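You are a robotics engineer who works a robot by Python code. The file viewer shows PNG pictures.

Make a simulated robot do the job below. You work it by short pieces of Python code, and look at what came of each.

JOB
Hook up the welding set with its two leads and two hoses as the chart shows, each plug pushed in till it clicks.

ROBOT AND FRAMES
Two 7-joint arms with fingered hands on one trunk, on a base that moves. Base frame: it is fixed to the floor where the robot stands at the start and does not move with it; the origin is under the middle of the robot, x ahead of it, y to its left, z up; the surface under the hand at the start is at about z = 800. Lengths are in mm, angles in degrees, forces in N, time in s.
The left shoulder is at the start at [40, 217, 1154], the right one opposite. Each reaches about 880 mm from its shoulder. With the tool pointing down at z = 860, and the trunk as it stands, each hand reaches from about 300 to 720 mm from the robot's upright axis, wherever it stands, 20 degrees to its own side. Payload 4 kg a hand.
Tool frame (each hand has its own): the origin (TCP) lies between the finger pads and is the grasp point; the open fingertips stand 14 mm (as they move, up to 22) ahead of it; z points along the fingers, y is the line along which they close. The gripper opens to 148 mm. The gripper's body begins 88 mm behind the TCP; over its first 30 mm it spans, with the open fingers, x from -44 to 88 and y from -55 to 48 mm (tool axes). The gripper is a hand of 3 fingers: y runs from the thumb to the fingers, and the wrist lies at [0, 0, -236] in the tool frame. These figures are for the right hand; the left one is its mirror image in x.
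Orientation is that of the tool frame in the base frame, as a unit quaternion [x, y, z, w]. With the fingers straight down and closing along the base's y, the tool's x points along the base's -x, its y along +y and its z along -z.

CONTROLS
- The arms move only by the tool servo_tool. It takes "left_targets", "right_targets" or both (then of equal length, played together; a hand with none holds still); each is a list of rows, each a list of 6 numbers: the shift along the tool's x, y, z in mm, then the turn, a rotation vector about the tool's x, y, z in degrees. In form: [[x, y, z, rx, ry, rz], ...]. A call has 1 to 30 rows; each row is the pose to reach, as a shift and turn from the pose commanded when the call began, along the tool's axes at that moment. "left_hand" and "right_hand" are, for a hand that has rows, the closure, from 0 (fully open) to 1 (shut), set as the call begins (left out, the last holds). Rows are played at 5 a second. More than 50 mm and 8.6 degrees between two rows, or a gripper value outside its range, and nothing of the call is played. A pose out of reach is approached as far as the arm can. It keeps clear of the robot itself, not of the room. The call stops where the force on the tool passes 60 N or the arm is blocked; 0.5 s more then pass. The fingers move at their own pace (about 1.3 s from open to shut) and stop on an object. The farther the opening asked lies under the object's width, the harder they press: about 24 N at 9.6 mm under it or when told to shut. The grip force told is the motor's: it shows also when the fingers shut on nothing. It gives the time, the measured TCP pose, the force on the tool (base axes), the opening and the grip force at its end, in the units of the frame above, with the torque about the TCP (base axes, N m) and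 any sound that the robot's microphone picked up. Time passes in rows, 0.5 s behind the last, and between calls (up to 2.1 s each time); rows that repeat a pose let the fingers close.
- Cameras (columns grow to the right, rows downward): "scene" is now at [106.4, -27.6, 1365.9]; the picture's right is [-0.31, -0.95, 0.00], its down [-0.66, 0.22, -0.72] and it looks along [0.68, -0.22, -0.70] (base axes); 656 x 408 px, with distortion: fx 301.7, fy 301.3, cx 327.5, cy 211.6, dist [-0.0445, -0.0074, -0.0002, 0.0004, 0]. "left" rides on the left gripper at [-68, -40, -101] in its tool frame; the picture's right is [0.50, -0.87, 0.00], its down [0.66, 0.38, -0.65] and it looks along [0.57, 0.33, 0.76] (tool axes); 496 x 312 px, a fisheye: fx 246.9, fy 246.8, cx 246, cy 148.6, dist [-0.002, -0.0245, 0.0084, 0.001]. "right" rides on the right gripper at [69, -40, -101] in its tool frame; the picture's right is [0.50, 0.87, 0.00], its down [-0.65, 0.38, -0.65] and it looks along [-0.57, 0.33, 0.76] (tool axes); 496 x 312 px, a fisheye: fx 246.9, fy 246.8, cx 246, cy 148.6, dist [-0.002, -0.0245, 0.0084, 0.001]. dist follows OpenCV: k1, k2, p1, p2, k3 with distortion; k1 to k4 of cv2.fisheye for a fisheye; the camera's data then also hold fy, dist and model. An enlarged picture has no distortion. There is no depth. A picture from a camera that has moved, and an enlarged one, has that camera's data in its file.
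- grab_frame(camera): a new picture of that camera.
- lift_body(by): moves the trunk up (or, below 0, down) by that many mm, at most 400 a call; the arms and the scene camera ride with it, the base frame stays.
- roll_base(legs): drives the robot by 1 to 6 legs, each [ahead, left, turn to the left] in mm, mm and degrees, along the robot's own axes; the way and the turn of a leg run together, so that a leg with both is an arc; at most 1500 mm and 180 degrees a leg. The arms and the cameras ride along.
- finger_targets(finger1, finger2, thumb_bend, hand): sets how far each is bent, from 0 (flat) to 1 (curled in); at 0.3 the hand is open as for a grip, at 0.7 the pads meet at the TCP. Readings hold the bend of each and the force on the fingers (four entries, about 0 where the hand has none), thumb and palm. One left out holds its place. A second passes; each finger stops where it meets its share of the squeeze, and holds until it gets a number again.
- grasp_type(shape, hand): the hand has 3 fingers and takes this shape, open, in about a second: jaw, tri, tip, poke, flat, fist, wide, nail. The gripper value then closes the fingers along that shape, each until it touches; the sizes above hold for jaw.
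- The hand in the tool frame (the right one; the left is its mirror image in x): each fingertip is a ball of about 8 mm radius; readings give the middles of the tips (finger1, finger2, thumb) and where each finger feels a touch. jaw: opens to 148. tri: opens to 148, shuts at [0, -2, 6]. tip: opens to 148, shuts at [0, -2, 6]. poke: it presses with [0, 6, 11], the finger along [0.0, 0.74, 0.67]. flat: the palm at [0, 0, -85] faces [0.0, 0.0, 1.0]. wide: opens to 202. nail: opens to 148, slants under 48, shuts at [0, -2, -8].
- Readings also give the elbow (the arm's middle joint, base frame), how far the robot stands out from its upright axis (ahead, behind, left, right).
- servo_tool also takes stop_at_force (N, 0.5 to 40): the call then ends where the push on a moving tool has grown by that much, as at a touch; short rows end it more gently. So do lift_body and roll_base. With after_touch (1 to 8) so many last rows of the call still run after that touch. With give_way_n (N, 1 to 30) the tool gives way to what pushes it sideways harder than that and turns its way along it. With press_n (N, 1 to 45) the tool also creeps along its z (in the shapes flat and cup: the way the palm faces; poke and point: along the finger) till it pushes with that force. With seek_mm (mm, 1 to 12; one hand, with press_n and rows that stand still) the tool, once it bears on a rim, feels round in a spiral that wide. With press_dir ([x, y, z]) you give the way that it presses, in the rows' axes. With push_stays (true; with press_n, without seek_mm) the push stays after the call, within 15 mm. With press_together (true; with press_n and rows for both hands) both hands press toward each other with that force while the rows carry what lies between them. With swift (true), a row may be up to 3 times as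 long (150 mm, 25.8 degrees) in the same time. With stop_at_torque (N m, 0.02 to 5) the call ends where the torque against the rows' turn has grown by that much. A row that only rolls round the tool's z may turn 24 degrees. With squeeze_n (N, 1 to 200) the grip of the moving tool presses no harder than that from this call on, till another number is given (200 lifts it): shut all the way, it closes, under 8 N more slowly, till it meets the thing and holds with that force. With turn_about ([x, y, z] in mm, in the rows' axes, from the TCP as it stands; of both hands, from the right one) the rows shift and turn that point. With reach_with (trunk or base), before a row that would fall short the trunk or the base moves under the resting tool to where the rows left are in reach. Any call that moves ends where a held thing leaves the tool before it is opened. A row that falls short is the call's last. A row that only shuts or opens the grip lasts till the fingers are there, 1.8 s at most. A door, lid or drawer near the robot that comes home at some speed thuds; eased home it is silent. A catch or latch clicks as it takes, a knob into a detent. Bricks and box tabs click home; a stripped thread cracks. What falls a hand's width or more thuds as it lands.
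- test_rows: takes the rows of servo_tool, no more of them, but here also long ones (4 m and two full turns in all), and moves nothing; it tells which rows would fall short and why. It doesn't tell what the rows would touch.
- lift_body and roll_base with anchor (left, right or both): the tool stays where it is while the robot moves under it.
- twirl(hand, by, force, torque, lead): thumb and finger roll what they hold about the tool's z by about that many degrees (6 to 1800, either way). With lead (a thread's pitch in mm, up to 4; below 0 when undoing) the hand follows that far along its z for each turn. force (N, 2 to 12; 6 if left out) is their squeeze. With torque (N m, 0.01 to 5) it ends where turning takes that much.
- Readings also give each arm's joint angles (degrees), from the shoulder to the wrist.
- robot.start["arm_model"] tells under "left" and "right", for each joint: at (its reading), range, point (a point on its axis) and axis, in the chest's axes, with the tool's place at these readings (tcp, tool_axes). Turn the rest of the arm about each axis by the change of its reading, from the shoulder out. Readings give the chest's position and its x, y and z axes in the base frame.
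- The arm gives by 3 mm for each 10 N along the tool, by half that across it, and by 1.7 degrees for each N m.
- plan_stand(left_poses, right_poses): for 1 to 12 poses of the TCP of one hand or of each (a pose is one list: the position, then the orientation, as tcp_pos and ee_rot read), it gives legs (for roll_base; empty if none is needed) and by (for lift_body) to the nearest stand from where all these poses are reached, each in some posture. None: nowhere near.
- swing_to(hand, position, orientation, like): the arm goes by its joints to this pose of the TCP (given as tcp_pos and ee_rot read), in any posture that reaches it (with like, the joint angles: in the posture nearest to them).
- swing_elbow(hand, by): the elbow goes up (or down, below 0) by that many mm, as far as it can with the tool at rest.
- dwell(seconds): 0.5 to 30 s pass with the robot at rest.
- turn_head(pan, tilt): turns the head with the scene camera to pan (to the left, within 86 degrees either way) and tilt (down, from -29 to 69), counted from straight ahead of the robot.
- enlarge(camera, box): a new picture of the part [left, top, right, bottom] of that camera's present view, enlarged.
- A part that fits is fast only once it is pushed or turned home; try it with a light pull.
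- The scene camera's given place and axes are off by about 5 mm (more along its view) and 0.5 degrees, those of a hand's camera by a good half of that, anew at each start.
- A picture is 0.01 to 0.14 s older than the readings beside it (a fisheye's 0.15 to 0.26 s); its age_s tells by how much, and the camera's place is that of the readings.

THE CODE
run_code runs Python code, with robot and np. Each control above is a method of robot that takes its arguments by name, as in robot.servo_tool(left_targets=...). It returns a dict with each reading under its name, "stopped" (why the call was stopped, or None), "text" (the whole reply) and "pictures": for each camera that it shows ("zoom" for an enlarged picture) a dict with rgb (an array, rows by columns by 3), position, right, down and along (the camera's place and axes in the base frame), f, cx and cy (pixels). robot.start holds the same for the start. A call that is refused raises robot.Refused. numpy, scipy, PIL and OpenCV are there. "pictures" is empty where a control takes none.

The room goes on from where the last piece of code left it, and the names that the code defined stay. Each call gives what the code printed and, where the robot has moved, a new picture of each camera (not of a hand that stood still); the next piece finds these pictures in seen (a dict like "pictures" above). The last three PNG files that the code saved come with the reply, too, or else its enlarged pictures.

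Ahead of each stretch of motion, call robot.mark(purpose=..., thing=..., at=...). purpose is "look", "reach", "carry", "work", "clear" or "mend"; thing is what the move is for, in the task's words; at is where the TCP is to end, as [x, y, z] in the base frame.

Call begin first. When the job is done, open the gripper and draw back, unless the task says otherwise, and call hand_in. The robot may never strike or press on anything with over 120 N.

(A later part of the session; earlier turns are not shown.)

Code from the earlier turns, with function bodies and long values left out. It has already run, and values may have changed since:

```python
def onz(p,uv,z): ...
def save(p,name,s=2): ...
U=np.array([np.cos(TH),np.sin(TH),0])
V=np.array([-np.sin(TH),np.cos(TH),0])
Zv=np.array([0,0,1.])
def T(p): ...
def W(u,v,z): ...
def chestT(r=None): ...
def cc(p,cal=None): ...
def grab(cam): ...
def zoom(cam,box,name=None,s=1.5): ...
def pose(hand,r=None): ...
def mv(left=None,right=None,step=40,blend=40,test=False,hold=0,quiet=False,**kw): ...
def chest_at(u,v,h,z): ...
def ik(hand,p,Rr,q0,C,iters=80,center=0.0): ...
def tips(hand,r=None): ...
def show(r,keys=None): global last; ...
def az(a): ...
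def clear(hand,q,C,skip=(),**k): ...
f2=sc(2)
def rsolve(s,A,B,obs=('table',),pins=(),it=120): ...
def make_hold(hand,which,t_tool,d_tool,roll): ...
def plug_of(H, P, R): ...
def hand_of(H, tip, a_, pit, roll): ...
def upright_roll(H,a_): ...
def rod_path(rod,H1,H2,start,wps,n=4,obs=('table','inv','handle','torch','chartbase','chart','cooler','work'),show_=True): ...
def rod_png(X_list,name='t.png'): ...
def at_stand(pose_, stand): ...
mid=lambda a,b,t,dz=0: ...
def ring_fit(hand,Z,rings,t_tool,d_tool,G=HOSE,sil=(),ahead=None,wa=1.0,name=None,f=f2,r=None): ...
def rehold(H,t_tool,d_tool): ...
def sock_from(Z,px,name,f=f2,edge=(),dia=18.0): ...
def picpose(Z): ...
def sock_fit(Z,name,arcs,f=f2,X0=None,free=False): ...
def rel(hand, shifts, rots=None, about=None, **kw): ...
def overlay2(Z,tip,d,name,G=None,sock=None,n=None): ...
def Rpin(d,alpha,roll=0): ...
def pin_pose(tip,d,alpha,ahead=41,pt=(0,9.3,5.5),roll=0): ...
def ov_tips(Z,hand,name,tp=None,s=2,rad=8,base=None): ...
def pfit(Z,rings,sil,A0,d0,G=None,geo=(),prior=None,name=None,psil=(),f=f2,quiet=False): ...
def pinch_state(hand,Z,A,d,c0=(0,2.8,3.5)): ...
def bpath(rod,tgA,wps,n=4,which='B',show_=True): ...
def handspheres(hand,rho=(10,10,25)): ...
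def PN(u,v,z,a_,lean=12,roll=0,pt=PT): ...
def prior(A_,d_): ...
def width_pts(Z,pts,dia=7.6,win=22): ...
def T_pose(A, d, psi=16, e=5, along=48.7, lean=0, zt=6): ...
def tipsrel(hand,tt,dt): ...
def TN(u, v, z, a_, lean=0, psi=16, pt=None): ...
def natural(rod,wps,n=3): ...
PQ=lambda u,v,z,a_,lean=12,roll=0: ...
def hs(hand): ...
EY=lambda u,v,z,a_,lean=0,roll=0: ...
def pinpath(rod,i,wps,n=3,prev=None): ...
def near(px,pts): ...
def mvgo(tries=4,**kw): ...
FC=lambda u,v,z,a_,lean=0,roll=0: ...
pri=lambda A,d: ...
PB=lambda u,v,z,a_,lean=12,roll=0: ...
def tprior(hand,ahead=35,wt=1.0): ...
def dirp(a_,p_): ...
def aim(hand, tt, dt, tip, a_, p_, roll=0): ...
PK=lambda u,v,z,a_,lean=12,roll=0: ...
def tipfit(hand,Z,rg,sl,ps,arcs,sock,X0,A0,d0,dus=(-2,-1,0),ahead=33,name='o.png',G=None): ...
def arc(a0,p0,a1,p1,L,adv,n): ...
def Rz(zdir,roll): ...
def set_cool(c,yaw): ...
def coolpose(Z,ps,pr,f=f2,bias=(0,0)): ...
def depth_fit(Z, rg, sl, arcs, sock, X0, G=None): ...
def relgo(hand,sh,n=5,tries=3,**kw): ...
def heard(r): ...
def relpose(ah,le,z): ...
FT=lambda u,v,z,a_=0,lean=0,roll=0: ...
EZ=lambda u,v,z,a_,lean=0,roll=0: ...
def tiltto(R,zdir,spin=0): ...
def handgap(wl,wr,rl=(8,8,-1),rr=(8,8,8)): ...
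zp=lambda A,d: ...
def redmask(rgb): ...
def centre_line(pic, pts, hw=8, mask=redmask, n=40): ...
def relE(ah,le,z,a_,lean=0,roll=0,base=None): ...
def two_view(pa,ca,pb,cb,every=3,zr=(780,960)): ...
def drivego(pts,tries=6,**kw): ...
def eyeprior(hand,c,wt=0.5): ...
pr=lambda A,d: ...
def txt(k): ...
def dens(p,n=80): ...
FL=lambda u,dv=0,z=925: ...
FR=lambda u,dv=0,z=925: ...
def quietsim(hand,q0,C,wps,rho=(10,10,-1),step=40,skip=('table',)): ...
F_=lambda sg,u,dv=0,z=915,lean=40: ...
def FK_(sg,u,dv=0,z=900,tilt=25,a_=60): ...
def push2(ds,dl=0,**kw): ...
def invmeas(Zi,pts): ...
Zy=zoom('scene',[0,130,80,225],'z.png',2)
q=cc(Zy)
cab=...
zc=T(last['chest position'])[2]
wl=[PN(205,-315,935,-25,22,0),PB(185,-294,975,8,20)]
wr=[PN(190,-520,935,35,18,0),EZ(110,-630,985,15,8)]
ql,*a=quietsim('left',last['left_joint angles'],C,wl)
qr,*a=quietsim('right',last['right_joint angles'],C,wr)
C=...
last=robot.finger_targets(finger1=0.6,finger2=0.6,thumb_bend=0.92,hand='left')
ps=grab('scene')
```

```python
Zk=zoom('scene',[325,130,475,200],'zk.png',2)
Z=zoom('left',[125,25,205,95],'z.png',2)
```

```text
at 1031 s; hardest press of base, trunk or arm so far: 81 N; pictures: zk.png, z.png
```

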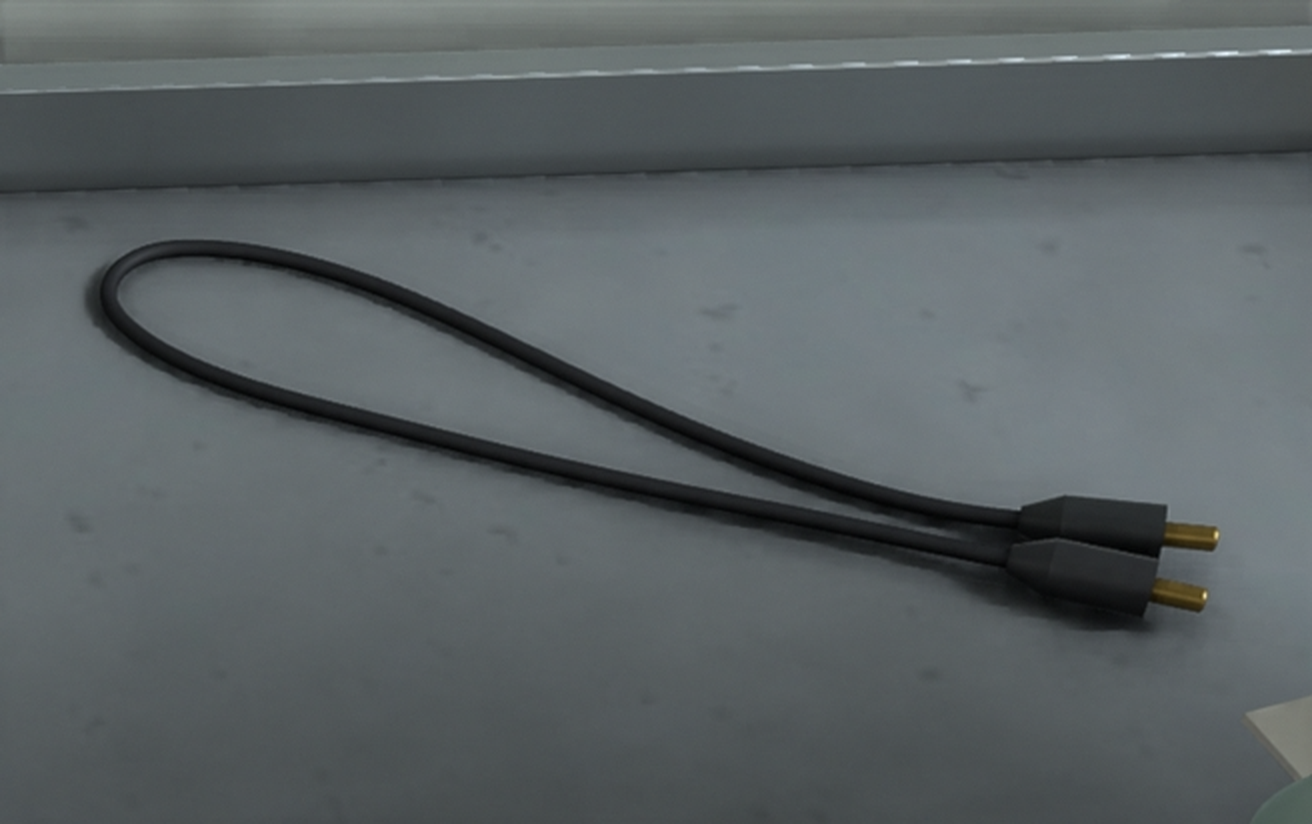

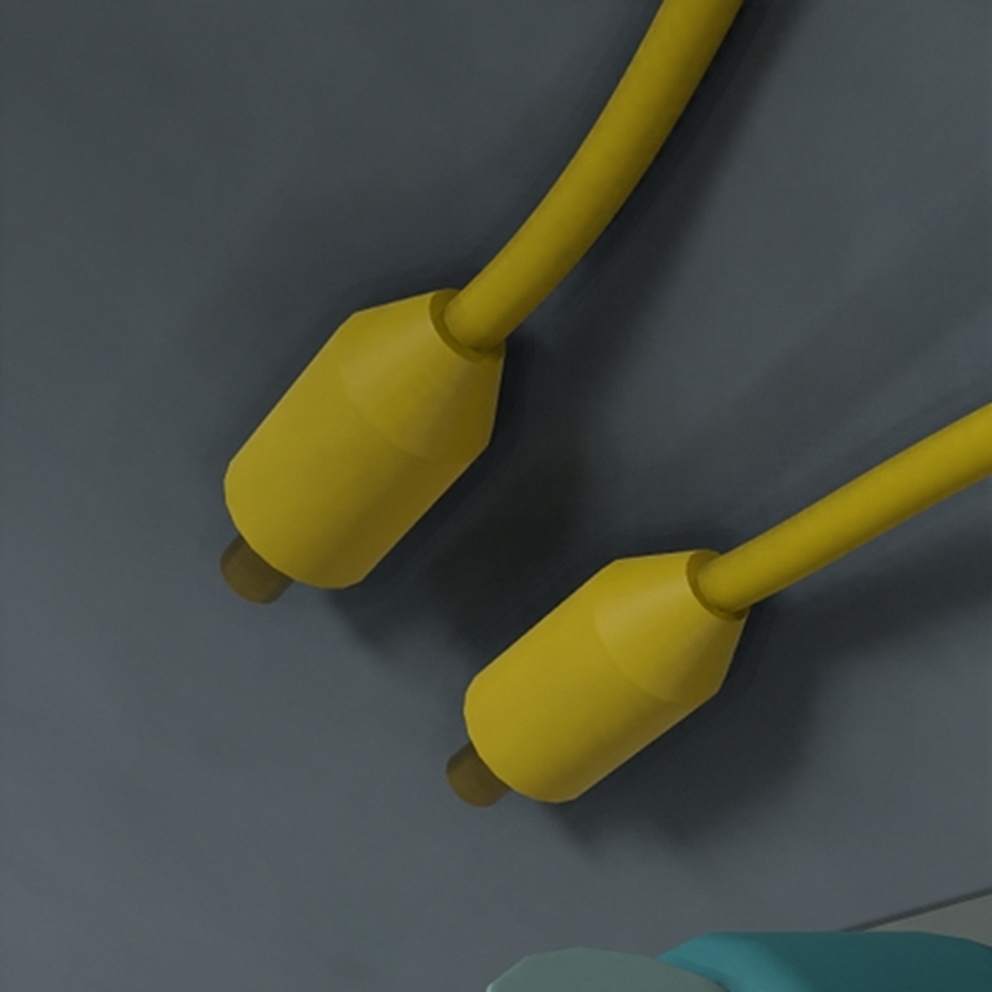

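```python
q=cc(Zk)
for n,p in dict(tipF=(1207,599),faceF=(1152,589),coneF=(1054,571),tailF=(1008,556),tipB=(1219,538),faceB=(1164,532),coneB=(1063,524),tailB=(1021,520)).items(): print(n,T(onz(q,f2(*p),812)))
BK=np.array([T(onz(q,f2(*p),805.5)) for p in [(1008,556),(900,537),(800,517),(700,498),(600,477),(500,453),(400,428),(300,404),(220,378),(150,345),(112,308),(112,275),(150,252),(210,246),(300,262),(400,296),(500,341),(600,389),(700,433),(800,471),(900,502),(1021,520)]]); print(BK[:,:2].round().tolist())
LEAD=dict(pin=18,rp=3.6,r=10.4,cyl=33.5,L=66.5,rt=4.9)
rg2={'tail':[(700,550),(686,570),(695,597),(725,617),(746,613)],'face':[(470,683),(463,715),(478,760),(520,795),(555,803),(578,796)],'tip':[(450,762),(448,782),(463,801),(488,806)],'cone':[(615,561),(594,600),(603,645),(650,695),(715,694)]}
sl2=[(520,637),(580,588),(620,766),(680,721)]
rg1={'tail':[(445,289),(430,305),(442,340),(475,361),(502,354)],'face':[(230,464),(224,497),(245,545),(290,579),(335,589),(360,581)],'tip':[(223,557),(223,578),(242,598),(272,602)],'cone':[(355,314),(340,365),(365,420),(430,455),(488,445)]}
sl1=[(265,421),(320,355),(395,544),(455,481)]
for rr in (10,10.5,11):
    G_=dict(LEAD,r=rr)
    A2,d2,g2=pfit(Z,rg2,sl2,W(695,690,812),az(13),G=G_,geo=('cyl','L','rt'),prior=lambda A,d:[2*((A-d*35)[2]-801.5-rr),10*d[2]],name='o.png')
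    A1,d1,g1=pfit(Z,rg1,sl1,W(707,653,812),az(14),G=G_,geo=('cyl','L','rt'),prior=lambda A,d:[2*((A-d*35)[2]-801.5-rr),10*d[2]])
```

```text
tipF [761.2 163.3 812. ]
faceF [766.7 180.9 812. ]
coneF [776.8 212.5 812. ]
tailF [784.9 226.5 812. ]
tipB [792.5 148.7 812. ]
faceB [796.2 167.3 812. ]
coneB [801.3 202.1 812. ]
tailB [803.8 216.6 812. ]
[[792.0, 223.0], [803.0, 259.0], [815.0, 293.0], [826.0, 327.0], [839.0, 361.0], [853.0, 396.0], [869.0, 432.0], [884.0, 468.0], [900.0, 498.0], [921.0, 523.0], [945.0, 537.0], [967.0, 536.0], [982.0, 520.0], [985.0, 495.0], [974.0, 460.0], [950.0, 422.0], [920.0, 387.0], [890.0, 353.0], [863.0, 320.0], [840.0, 287.0], [822.0, 254.0], [811.0, 213.0]]
pfit rms 0.30 tip [701.2 688.9 811.1] az 12.5 pitch -0.7 {'cyl': 36.07, 'L': 68.74, 'rt': 4.79}
pfit rms 0.31 tip [712.1 651.2 811.2] az 13.9 pitch -0.5 {'cyl': 36.22, 'L': 68.77, 'rt': 4.86}
pfit rms 0.17 tip [699.6 688.3 812.5] az 12.3 pitch 0.8 {'cyl': 34.65, 'L': 66.66, 'rt': 4.84}
pfit rms 0.25 tip [710.4 650.9 812.5] az 14.0 pitch 0.9 {'cyl': 34.87, 'L': 66.73, 'rt': 4.88}
pfit rms 0.37 tip [698.  687.8 813.8] az 12.1 pitch 2.2 {'cyl': 33.39, 'L': 64.74, 'rt': 4.86}
pfit rms 0.45 tip [708.8 650.6 813.8] az 14.1 pitch 2.3 {'cyl': 33.59, 'L': 64.73, 'rt': 4.86}
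at 1031 s; hardest press of base, trunk or arm so far: 81 N; pictures: o.png
```

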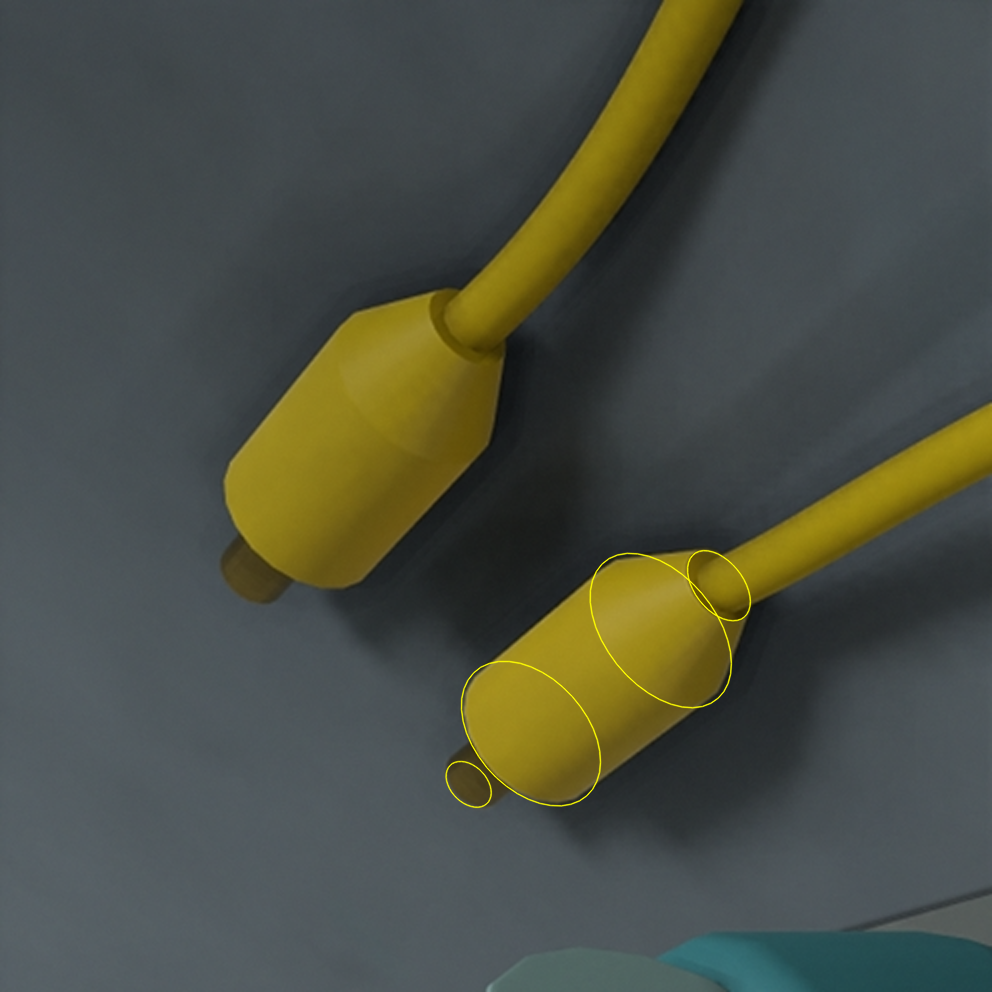

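```python
LEAD=dict(pin=18,rp=3.8,r=10.35,cyl=35,L=67.2,rt=4.85)
A2,d2,g2=pfit(Z,rg2,sl2,W(695,690,812),az(13),G=LEAD,prior=lambda A,d:[2*((A-d*35)[2]-811.85),10*d[2]])
X=T(A2-d2*40); print(X)
robot.mark(purpose='reach',thing='yellow work lead (left plug)',at=[float(x) for x in FT(X[0],X[1],809.5,6.4,20)[0]])
r=mv(left=[FT(X[0]-25,X[1]-3,890,6.4,20),FT(X[0]-4,X[1],840,6.4,20)],step=36,hold=1)
hs('left')
Z=zoom('left',[150,50,320,190],'z.png',2)
```

```text
pfit rms 0.14 tip [699.9 688.5 812. ] az 12.4 pitch 0.3 {}
[660.9 679.9 811.8]
t 1034.1 stopped: None | base [  1. 595.] -2.2 | L [644.8 680.  839. ] F [ 0.8  0.5 -0.1] | R [389.  340.6 977.6] F [-0.3  0.4 -0.7]
left at [644.8 680.  839. ] err [ 0.2  1.4 -2.9] deg 0.4 elbow [ 378.5  880.8 1092.7] q [65.6, 17.7, -77.8, 72.1, 76.0, -92.1, 90.6]
   left bend [0.6, 0.6, 0.92] ff [0.0, 0.0, 0.1, 0.1, 0.0] tips [[-22.3, 12.5, 6.5], [23.2, 12.8, 5.7], [0.0, 23.2, -23.7]] touch None force [ 0.8  0.5 -0.1] tq [-12.5   6.5  10. ]
at 1034 s; hardest press of base, trunk or arm so far: 81 N; pictures: scene, left, z.png
```

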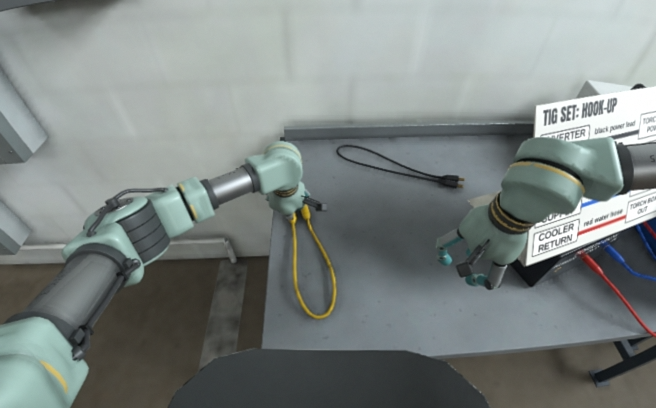

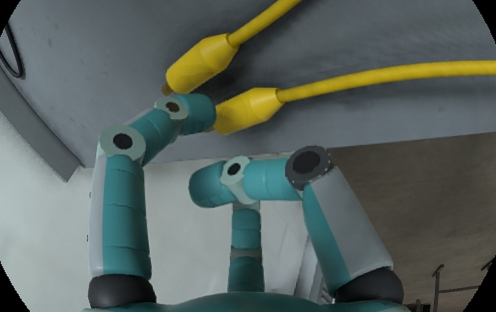

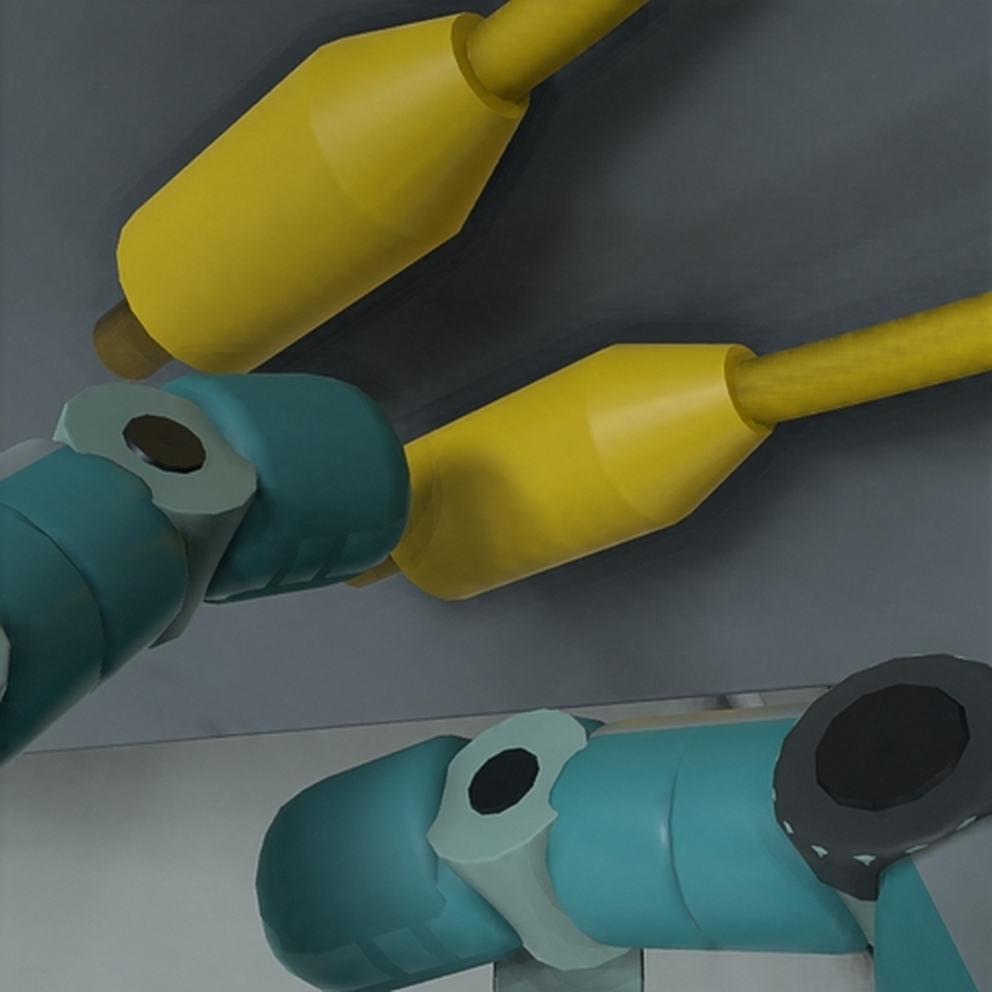

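```python
rg2={'tail':[(735,344),(724,365),(732,400),(755,426),(772,428)],'face':[(392,553),(415,585),(452,600),(470,597)],'cone':[(610,346),(586,385),(592,440),(625,505),(672,524)]}
sl2=[(450,421),(560,369),(530,575),(630,540)]
bz=lambda A,d:[2*((A-d*35)[2]-811.85),10*d[2]]
A2,d2,g2=pfit(Z,rg2,sl2,A2,d2,G=LEAD,prior=bz,name='o.png')
rg1={'tail':[(465,12),(450,35),(466,85),(505,116),(527,105)],'face':[(120,228),(117,270),(135,320),(172,355)],'tip':[(95,325),(93,345),(110,370),(140,379)],'cone':[(320,47),(310,110),(335,175),(400,225),(458,232)]}
A1,d1,g1=pfit(Z,rg1,[(170,181),(280,84),(300,336),(420,257)],A1,d1,G=LEAD,prior=bz)
print([T(t) for t in tips('left')]); 
for t in tips('left')[:2]: print('lat to Y2',((t-A2)@np.cross(Zv,d2)).round(1),'to Y1',((t-A1)@np.cross(Zv,d1)).round(1),'along',((t-A2)@d2).round(1))
```

```text
pfit rms 0.17 tip [695.7 688.5 810.9] az 13.7 pitch -1.6 {}
pfit rms 0.27 tip [706.9 650.6 811.6] az 14.0 pitch -0.3 {}
[array([661. , 659.2, 837.1]), array([656.3, 704.5, 838.1]), array([658.4, 681.3, 869.2])]
lat to Y2 -20.2 to Y1 19.5 along -41.3
lat to Y2 24.8 to Y1 64.6 along -35.2
at 1034 s; hardest press of base, trunk or arm so far: 81 N; pictures: o.png
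```

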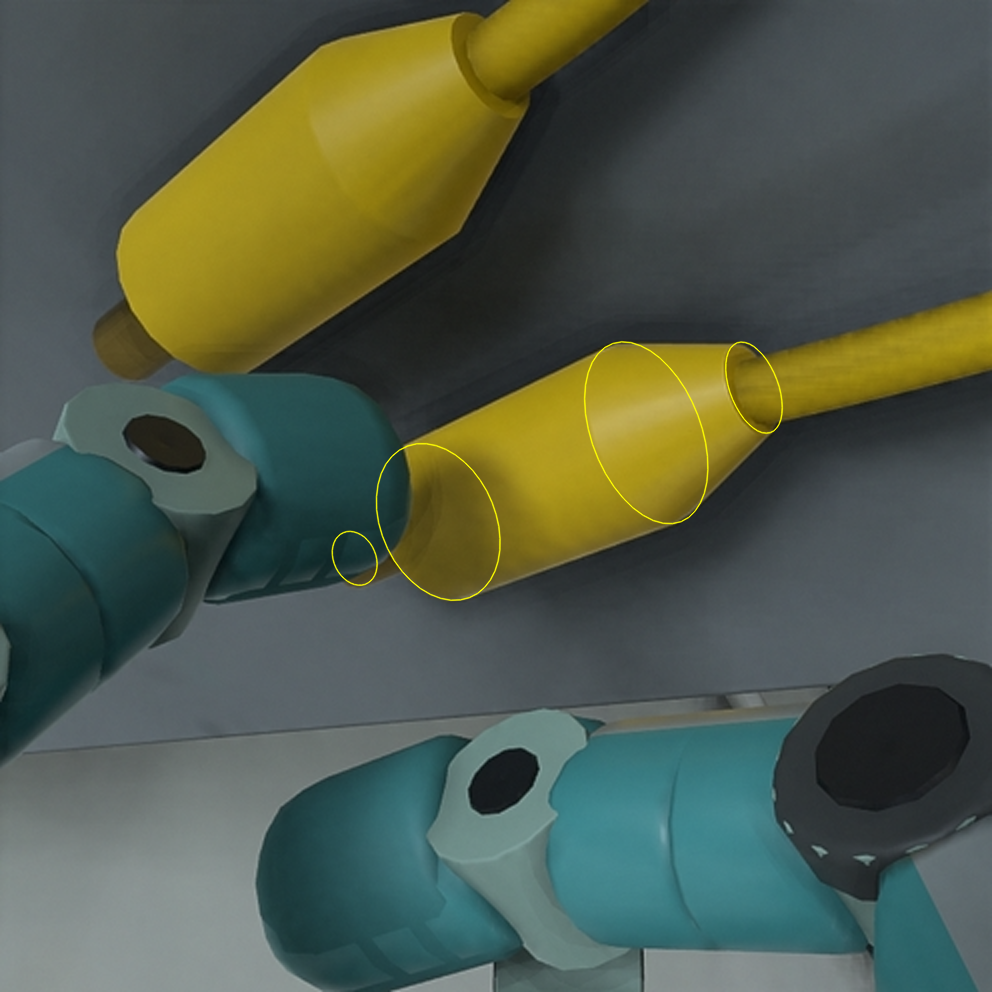

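```python
r=rel('left',[-Zv*x-U*min(1.5,x/10) for x in (7,14,20,24,27,29.5,31)],stop_at_force=3.5)
print([T(t) for t in tips('left')])
Z=zoom('left',[150,70,320,210],'z.png',2)
```

```text
moved [ -3.2  -0.9 -28.4] | None | heard None | F [-0.3  1.5  2.6]
   left bend [0.6, 0.6, 0.93] ff [0.2, 2.5, 0.0, 0.0, 0.0] tips [[-22.3, 12.5, 6.5], [23.2, 12.8, 5.7], [0.0, 23.2, -23.7]] touch [None, [23.6, 8.2, 14.7], None] force [-0.3  1.5  2.6] tq [ 62.7 -32.7   0. ]
[array([657.9, 658.4, 808.8]), array([653. , 703.6, 809.7]), array([655.1, 680.4, 840.9])]
at 1036 s; hardest press of base, trunk or arm so far: 81 N; pictures: scene, left, z.png
```

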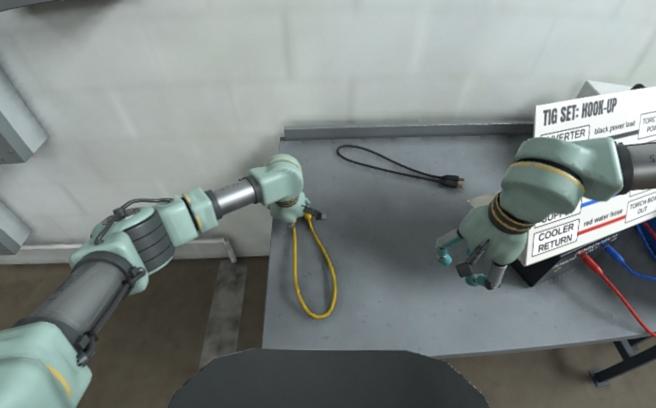

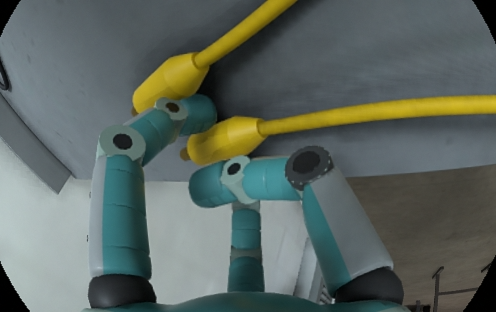

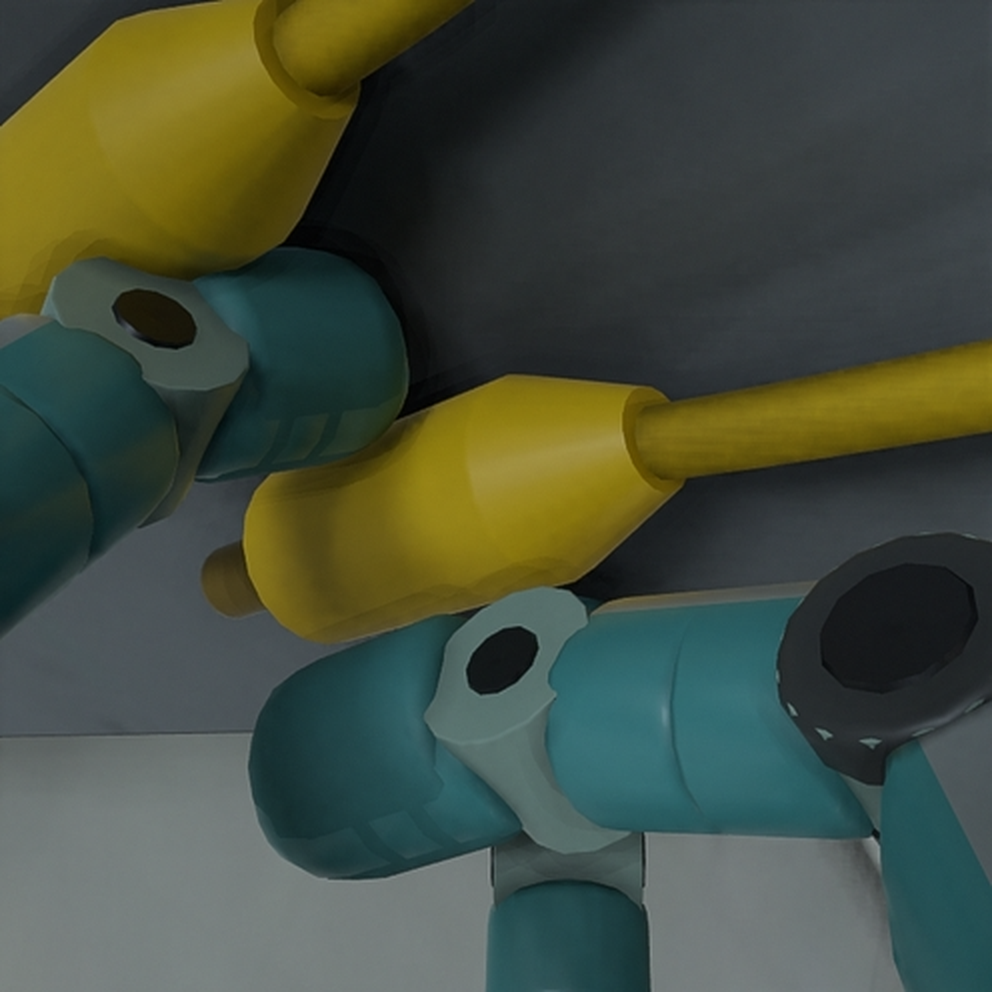

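```python
last=robot.finger_targets(finger1=0.77,finger2=0.77,hand='left'); show(last); hs('left')
Z=zoom('left',[150,70,320,210],'z.png',2)
```

```text
t 1037.5 stopped: None | base [  1. 595.] -2.2 | L [643.4 678.8 812.5] F [ 0.5 -1.5  6.4] | R [388.8 340.7 977.6] F [-1.  -0.3  0.3]
   left bend [0.69, 0.62, 0.92] ff [5.1, 12.0, 0.0, 0.0, 0.1] tips [[-11.5, 5.2, 3.4], [20.1, 11.4, 6.8], [0.0, 23.2, -23.7]] touch [[-5.2, 6.2, 4.1], [18.8, 7.8, 13.1], None] force [ 0.5 -1.5  6.4] tq [167.1 -31.2  20. ]
at 1038 s; hardest press of base, trunk or arm so far: 81 N; pictures: scene, left, z.png
```

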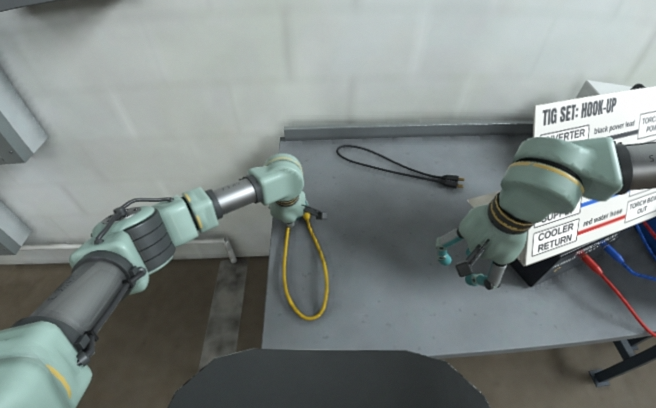

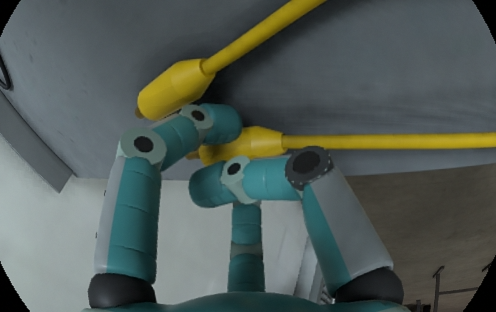

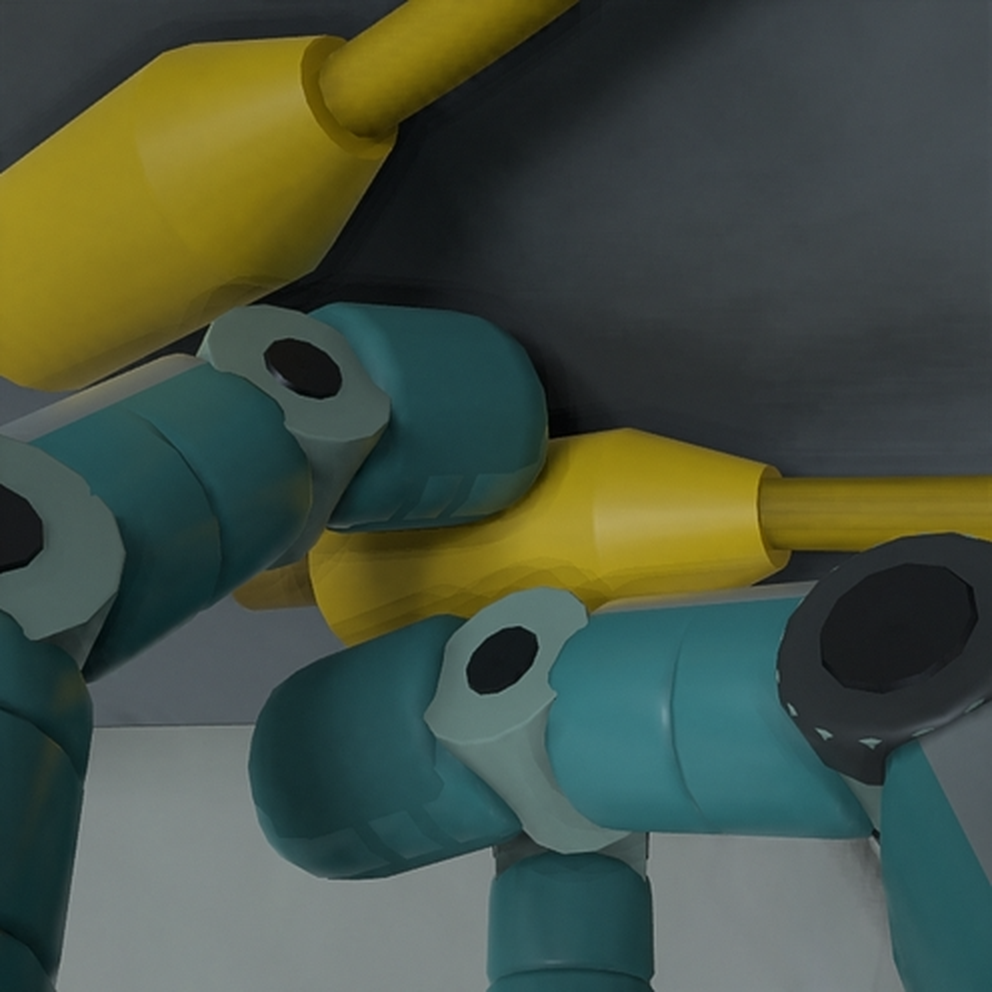

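```python
robot.mark(purpose='carry',thing='yellow work lead',at=[float(x) for x in pose('left')[0]+Zv*15])
r=rel('left',[Zv*x for x in (2,4,7,11,15,17,17)])
Z=zoom('left',[150,70,320,210],'z.png',2)
```

```text
moved [-0.1  0.4 15.9] | None | heard None | F [-0.   1.  -1.5]
   left bend [0.68, 0.62, 0.94] ff [3.5, 3.7, 0.0, 0.1, 0.1] tips [[-11.8, 6.9, 3.5], [21.2, 6.9, 8.7], [0.0, 23.2, -23.7]] touch [[-6.0, 6.0, 4.1], [15.8, 8.5, 6.5], None] force [-0.   1.  -1.5] tq [31.6 -0.5 30. ]
at 1039 s; hardest press of base, trunk or arm so far: 81 N; pictures: scene, left, z.png
```

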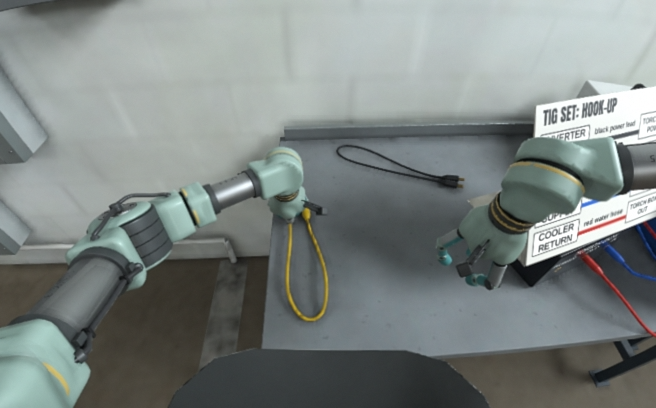

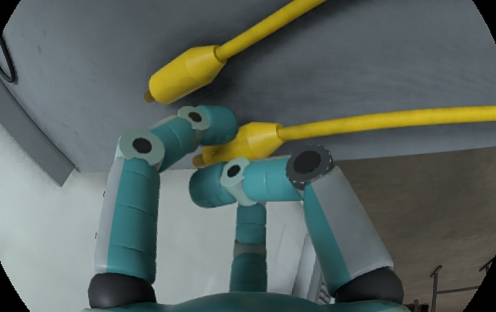

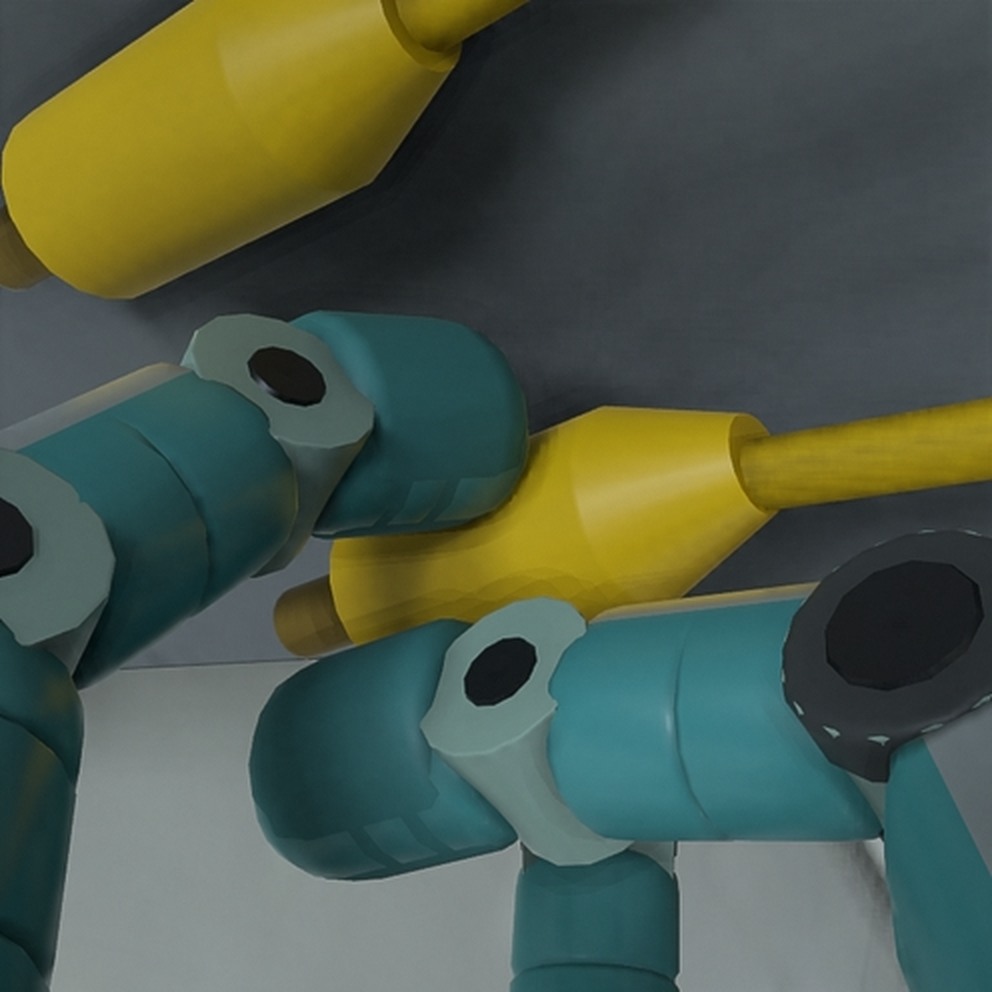

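```python
last=robot.finger_targets(finger2=0.72,hand='left'); show(last); hs('left')
Z=zoom('left',[150,70,320,210],'z.png',2)
```

```text
t 1040.0 stopped: None | base [  1. 595.] -2.2 | L [643.6 679.5 828.5] F [-0.9 -0.3 -0.1] | R [389.  340.8 977.6] F [-0.1 -0.  -0.1]
   left bend [0.67, 0.62, 0.94] ff [5.0, 5.2, 0.1, 0.0, 0.0] tips [[-13.7, 7.1, 4.6], [19.4, 8.3, 8.7], [0.0, 23.2, -23.7]] touch [[-8.8, 6.7, 5.2], [13.0, 9.0, 7.5], None] force [-0.9 -0.3 -0.1] tq [ 3.  -9.5  0. ]
at 1040 s; hardest press of base, trunk or arm so far: 81 N; pictures: scene, z.png
```

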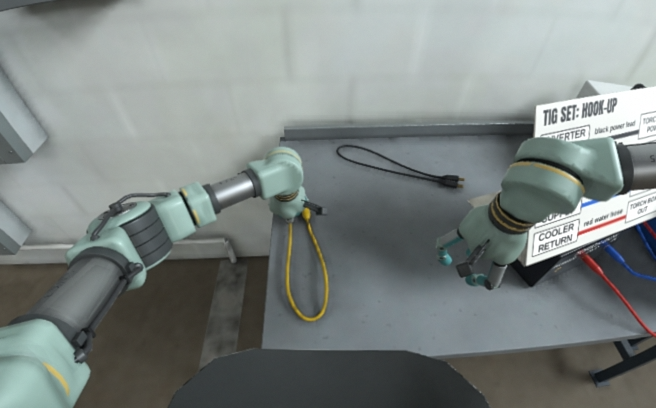

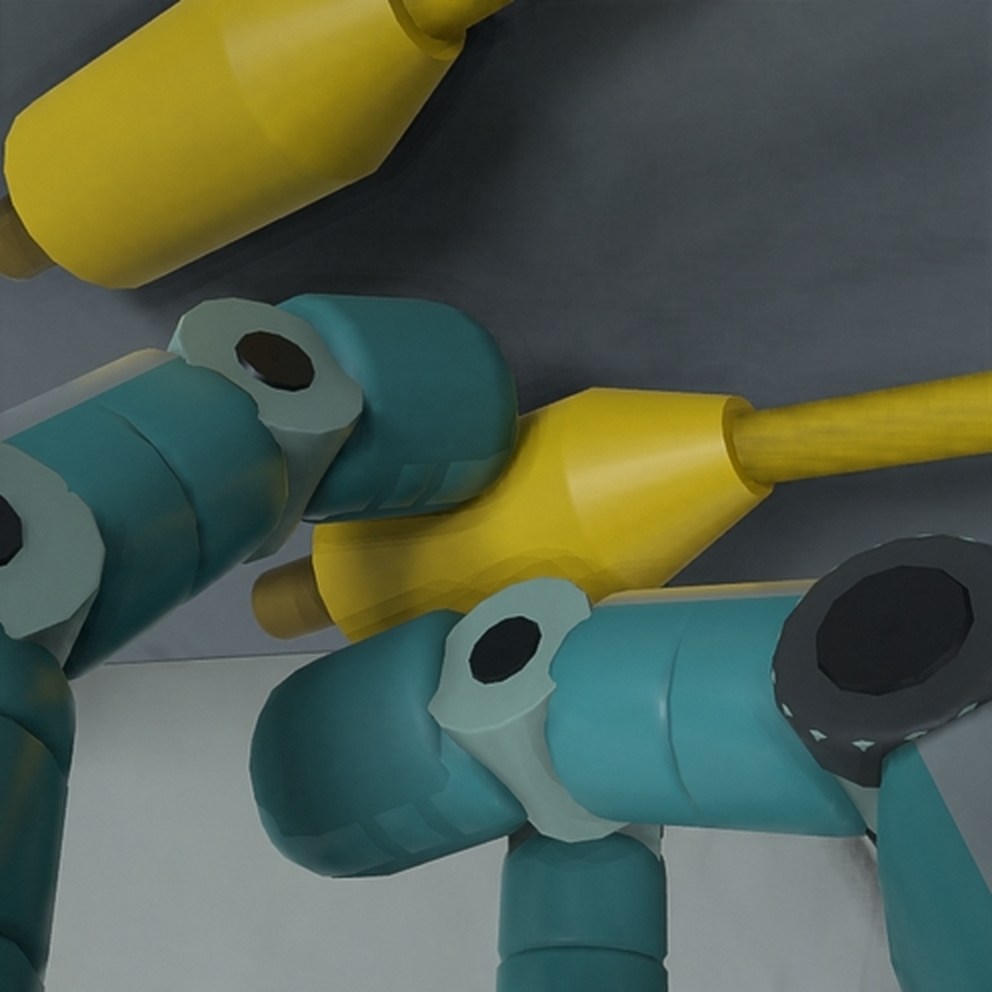

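```python
rg2={'tail':[(735,396),(723,420),(730,462),(752,490),(771,494)],'face':[(313,530),(314,570),(328,610),(350,639)],'tip':[(262,572),(251,598),(258,625),(278,638)],'cone':[(592,388),(566,440),(575,510),(605,570)]}
A2,d2,g2=pfit(Z,rg2,[(530,413),(575,394)],A2+Zv*16,d2,G=LEAD,prior=tprior('left',40),psil=[(280,565),(305,557),(300,635),(325,628)],name='o.png')
pinch_state('left',Z,A2,d2,c0=(2,8,6.3))
```

```text
pfit rms 0.39 tip [689.7 690.8 828.7] az 11.6 pitch 3.3 {}
  in hand: tip [ 5.8 43.5 14. ] a_rel 16.5 yaw 5.1 ahead 36.4 pivot [2.6 8.7 3.7]
at 1040 s; hardest press of base, trunk or arm so far: 81 N; pictures: o.png
```

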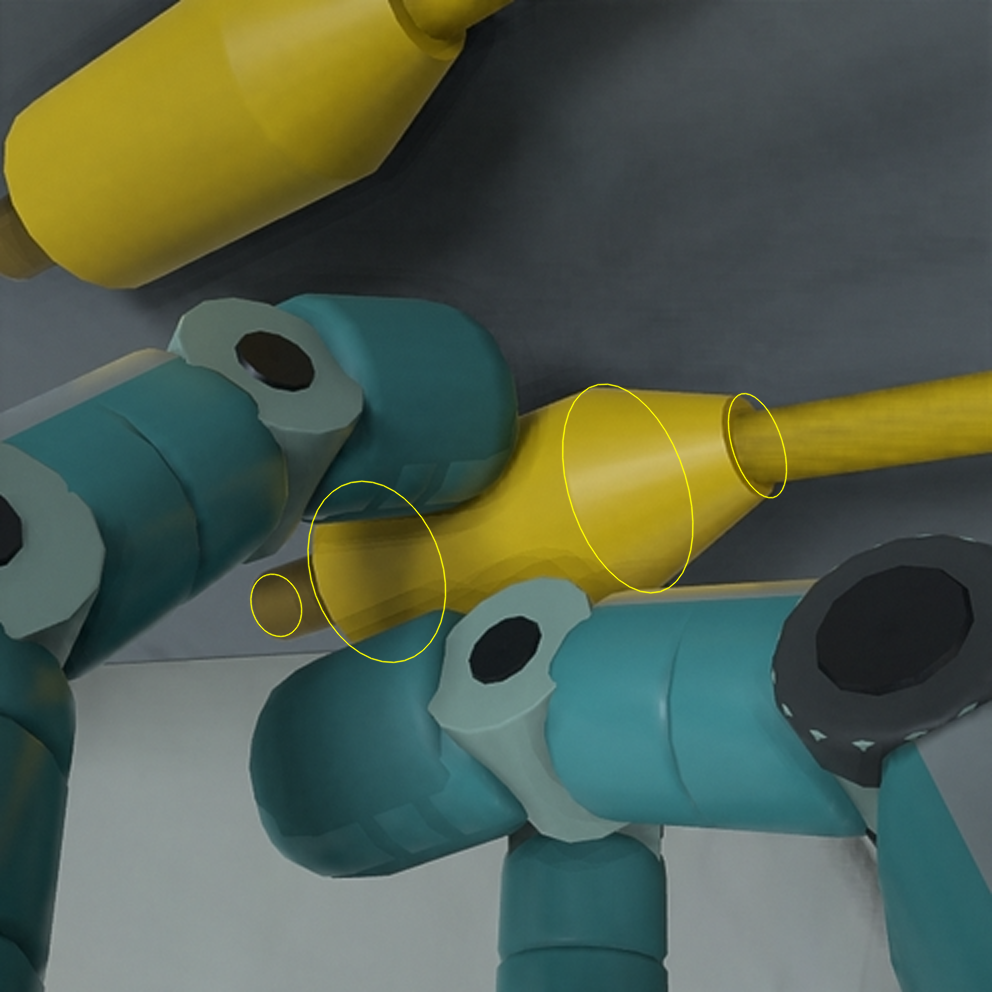

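```python
robot.mark(purpose='carry',thing='yellow work lead',at=[float(x) for x in pose('left')[0]-U*255-V*25])
r=drivego([(-255,570,-2.2)]); hs('left')
ps=grab('scene'); save(ps,'s.png',2)
Z=zoom('left',[150,70,320,210],'z.png',2)
```

```text
t 1042.3 stopped: None | base [-248.  571.] -2.5 | L [390.1 652.7 828.6] F [ 0.3 -0.5 -0.9] | R [134.3 314.6 978.1] F [-0.5 -0.6  0.2]
   left bend [0.67, 0.62, 0.93] ff [5.2, 5.2, 0.0, 0.1, 0.1] tips [[-13.2, 6.7, 4.4], [19.4, 8.3, 8.7], [0.0, 23.2, -23.7]] touch [[-7.3, 5.9, 4.5], [13.2, 8.7, 8.1], None] force [ 0.3 -0.5 -0.9] tq [12.5 -6.5  0. ]
at 1043 s; hardest press of base, trunk or arm so far: 81 N; pictures: scene, right, left, s.png, z.png
```

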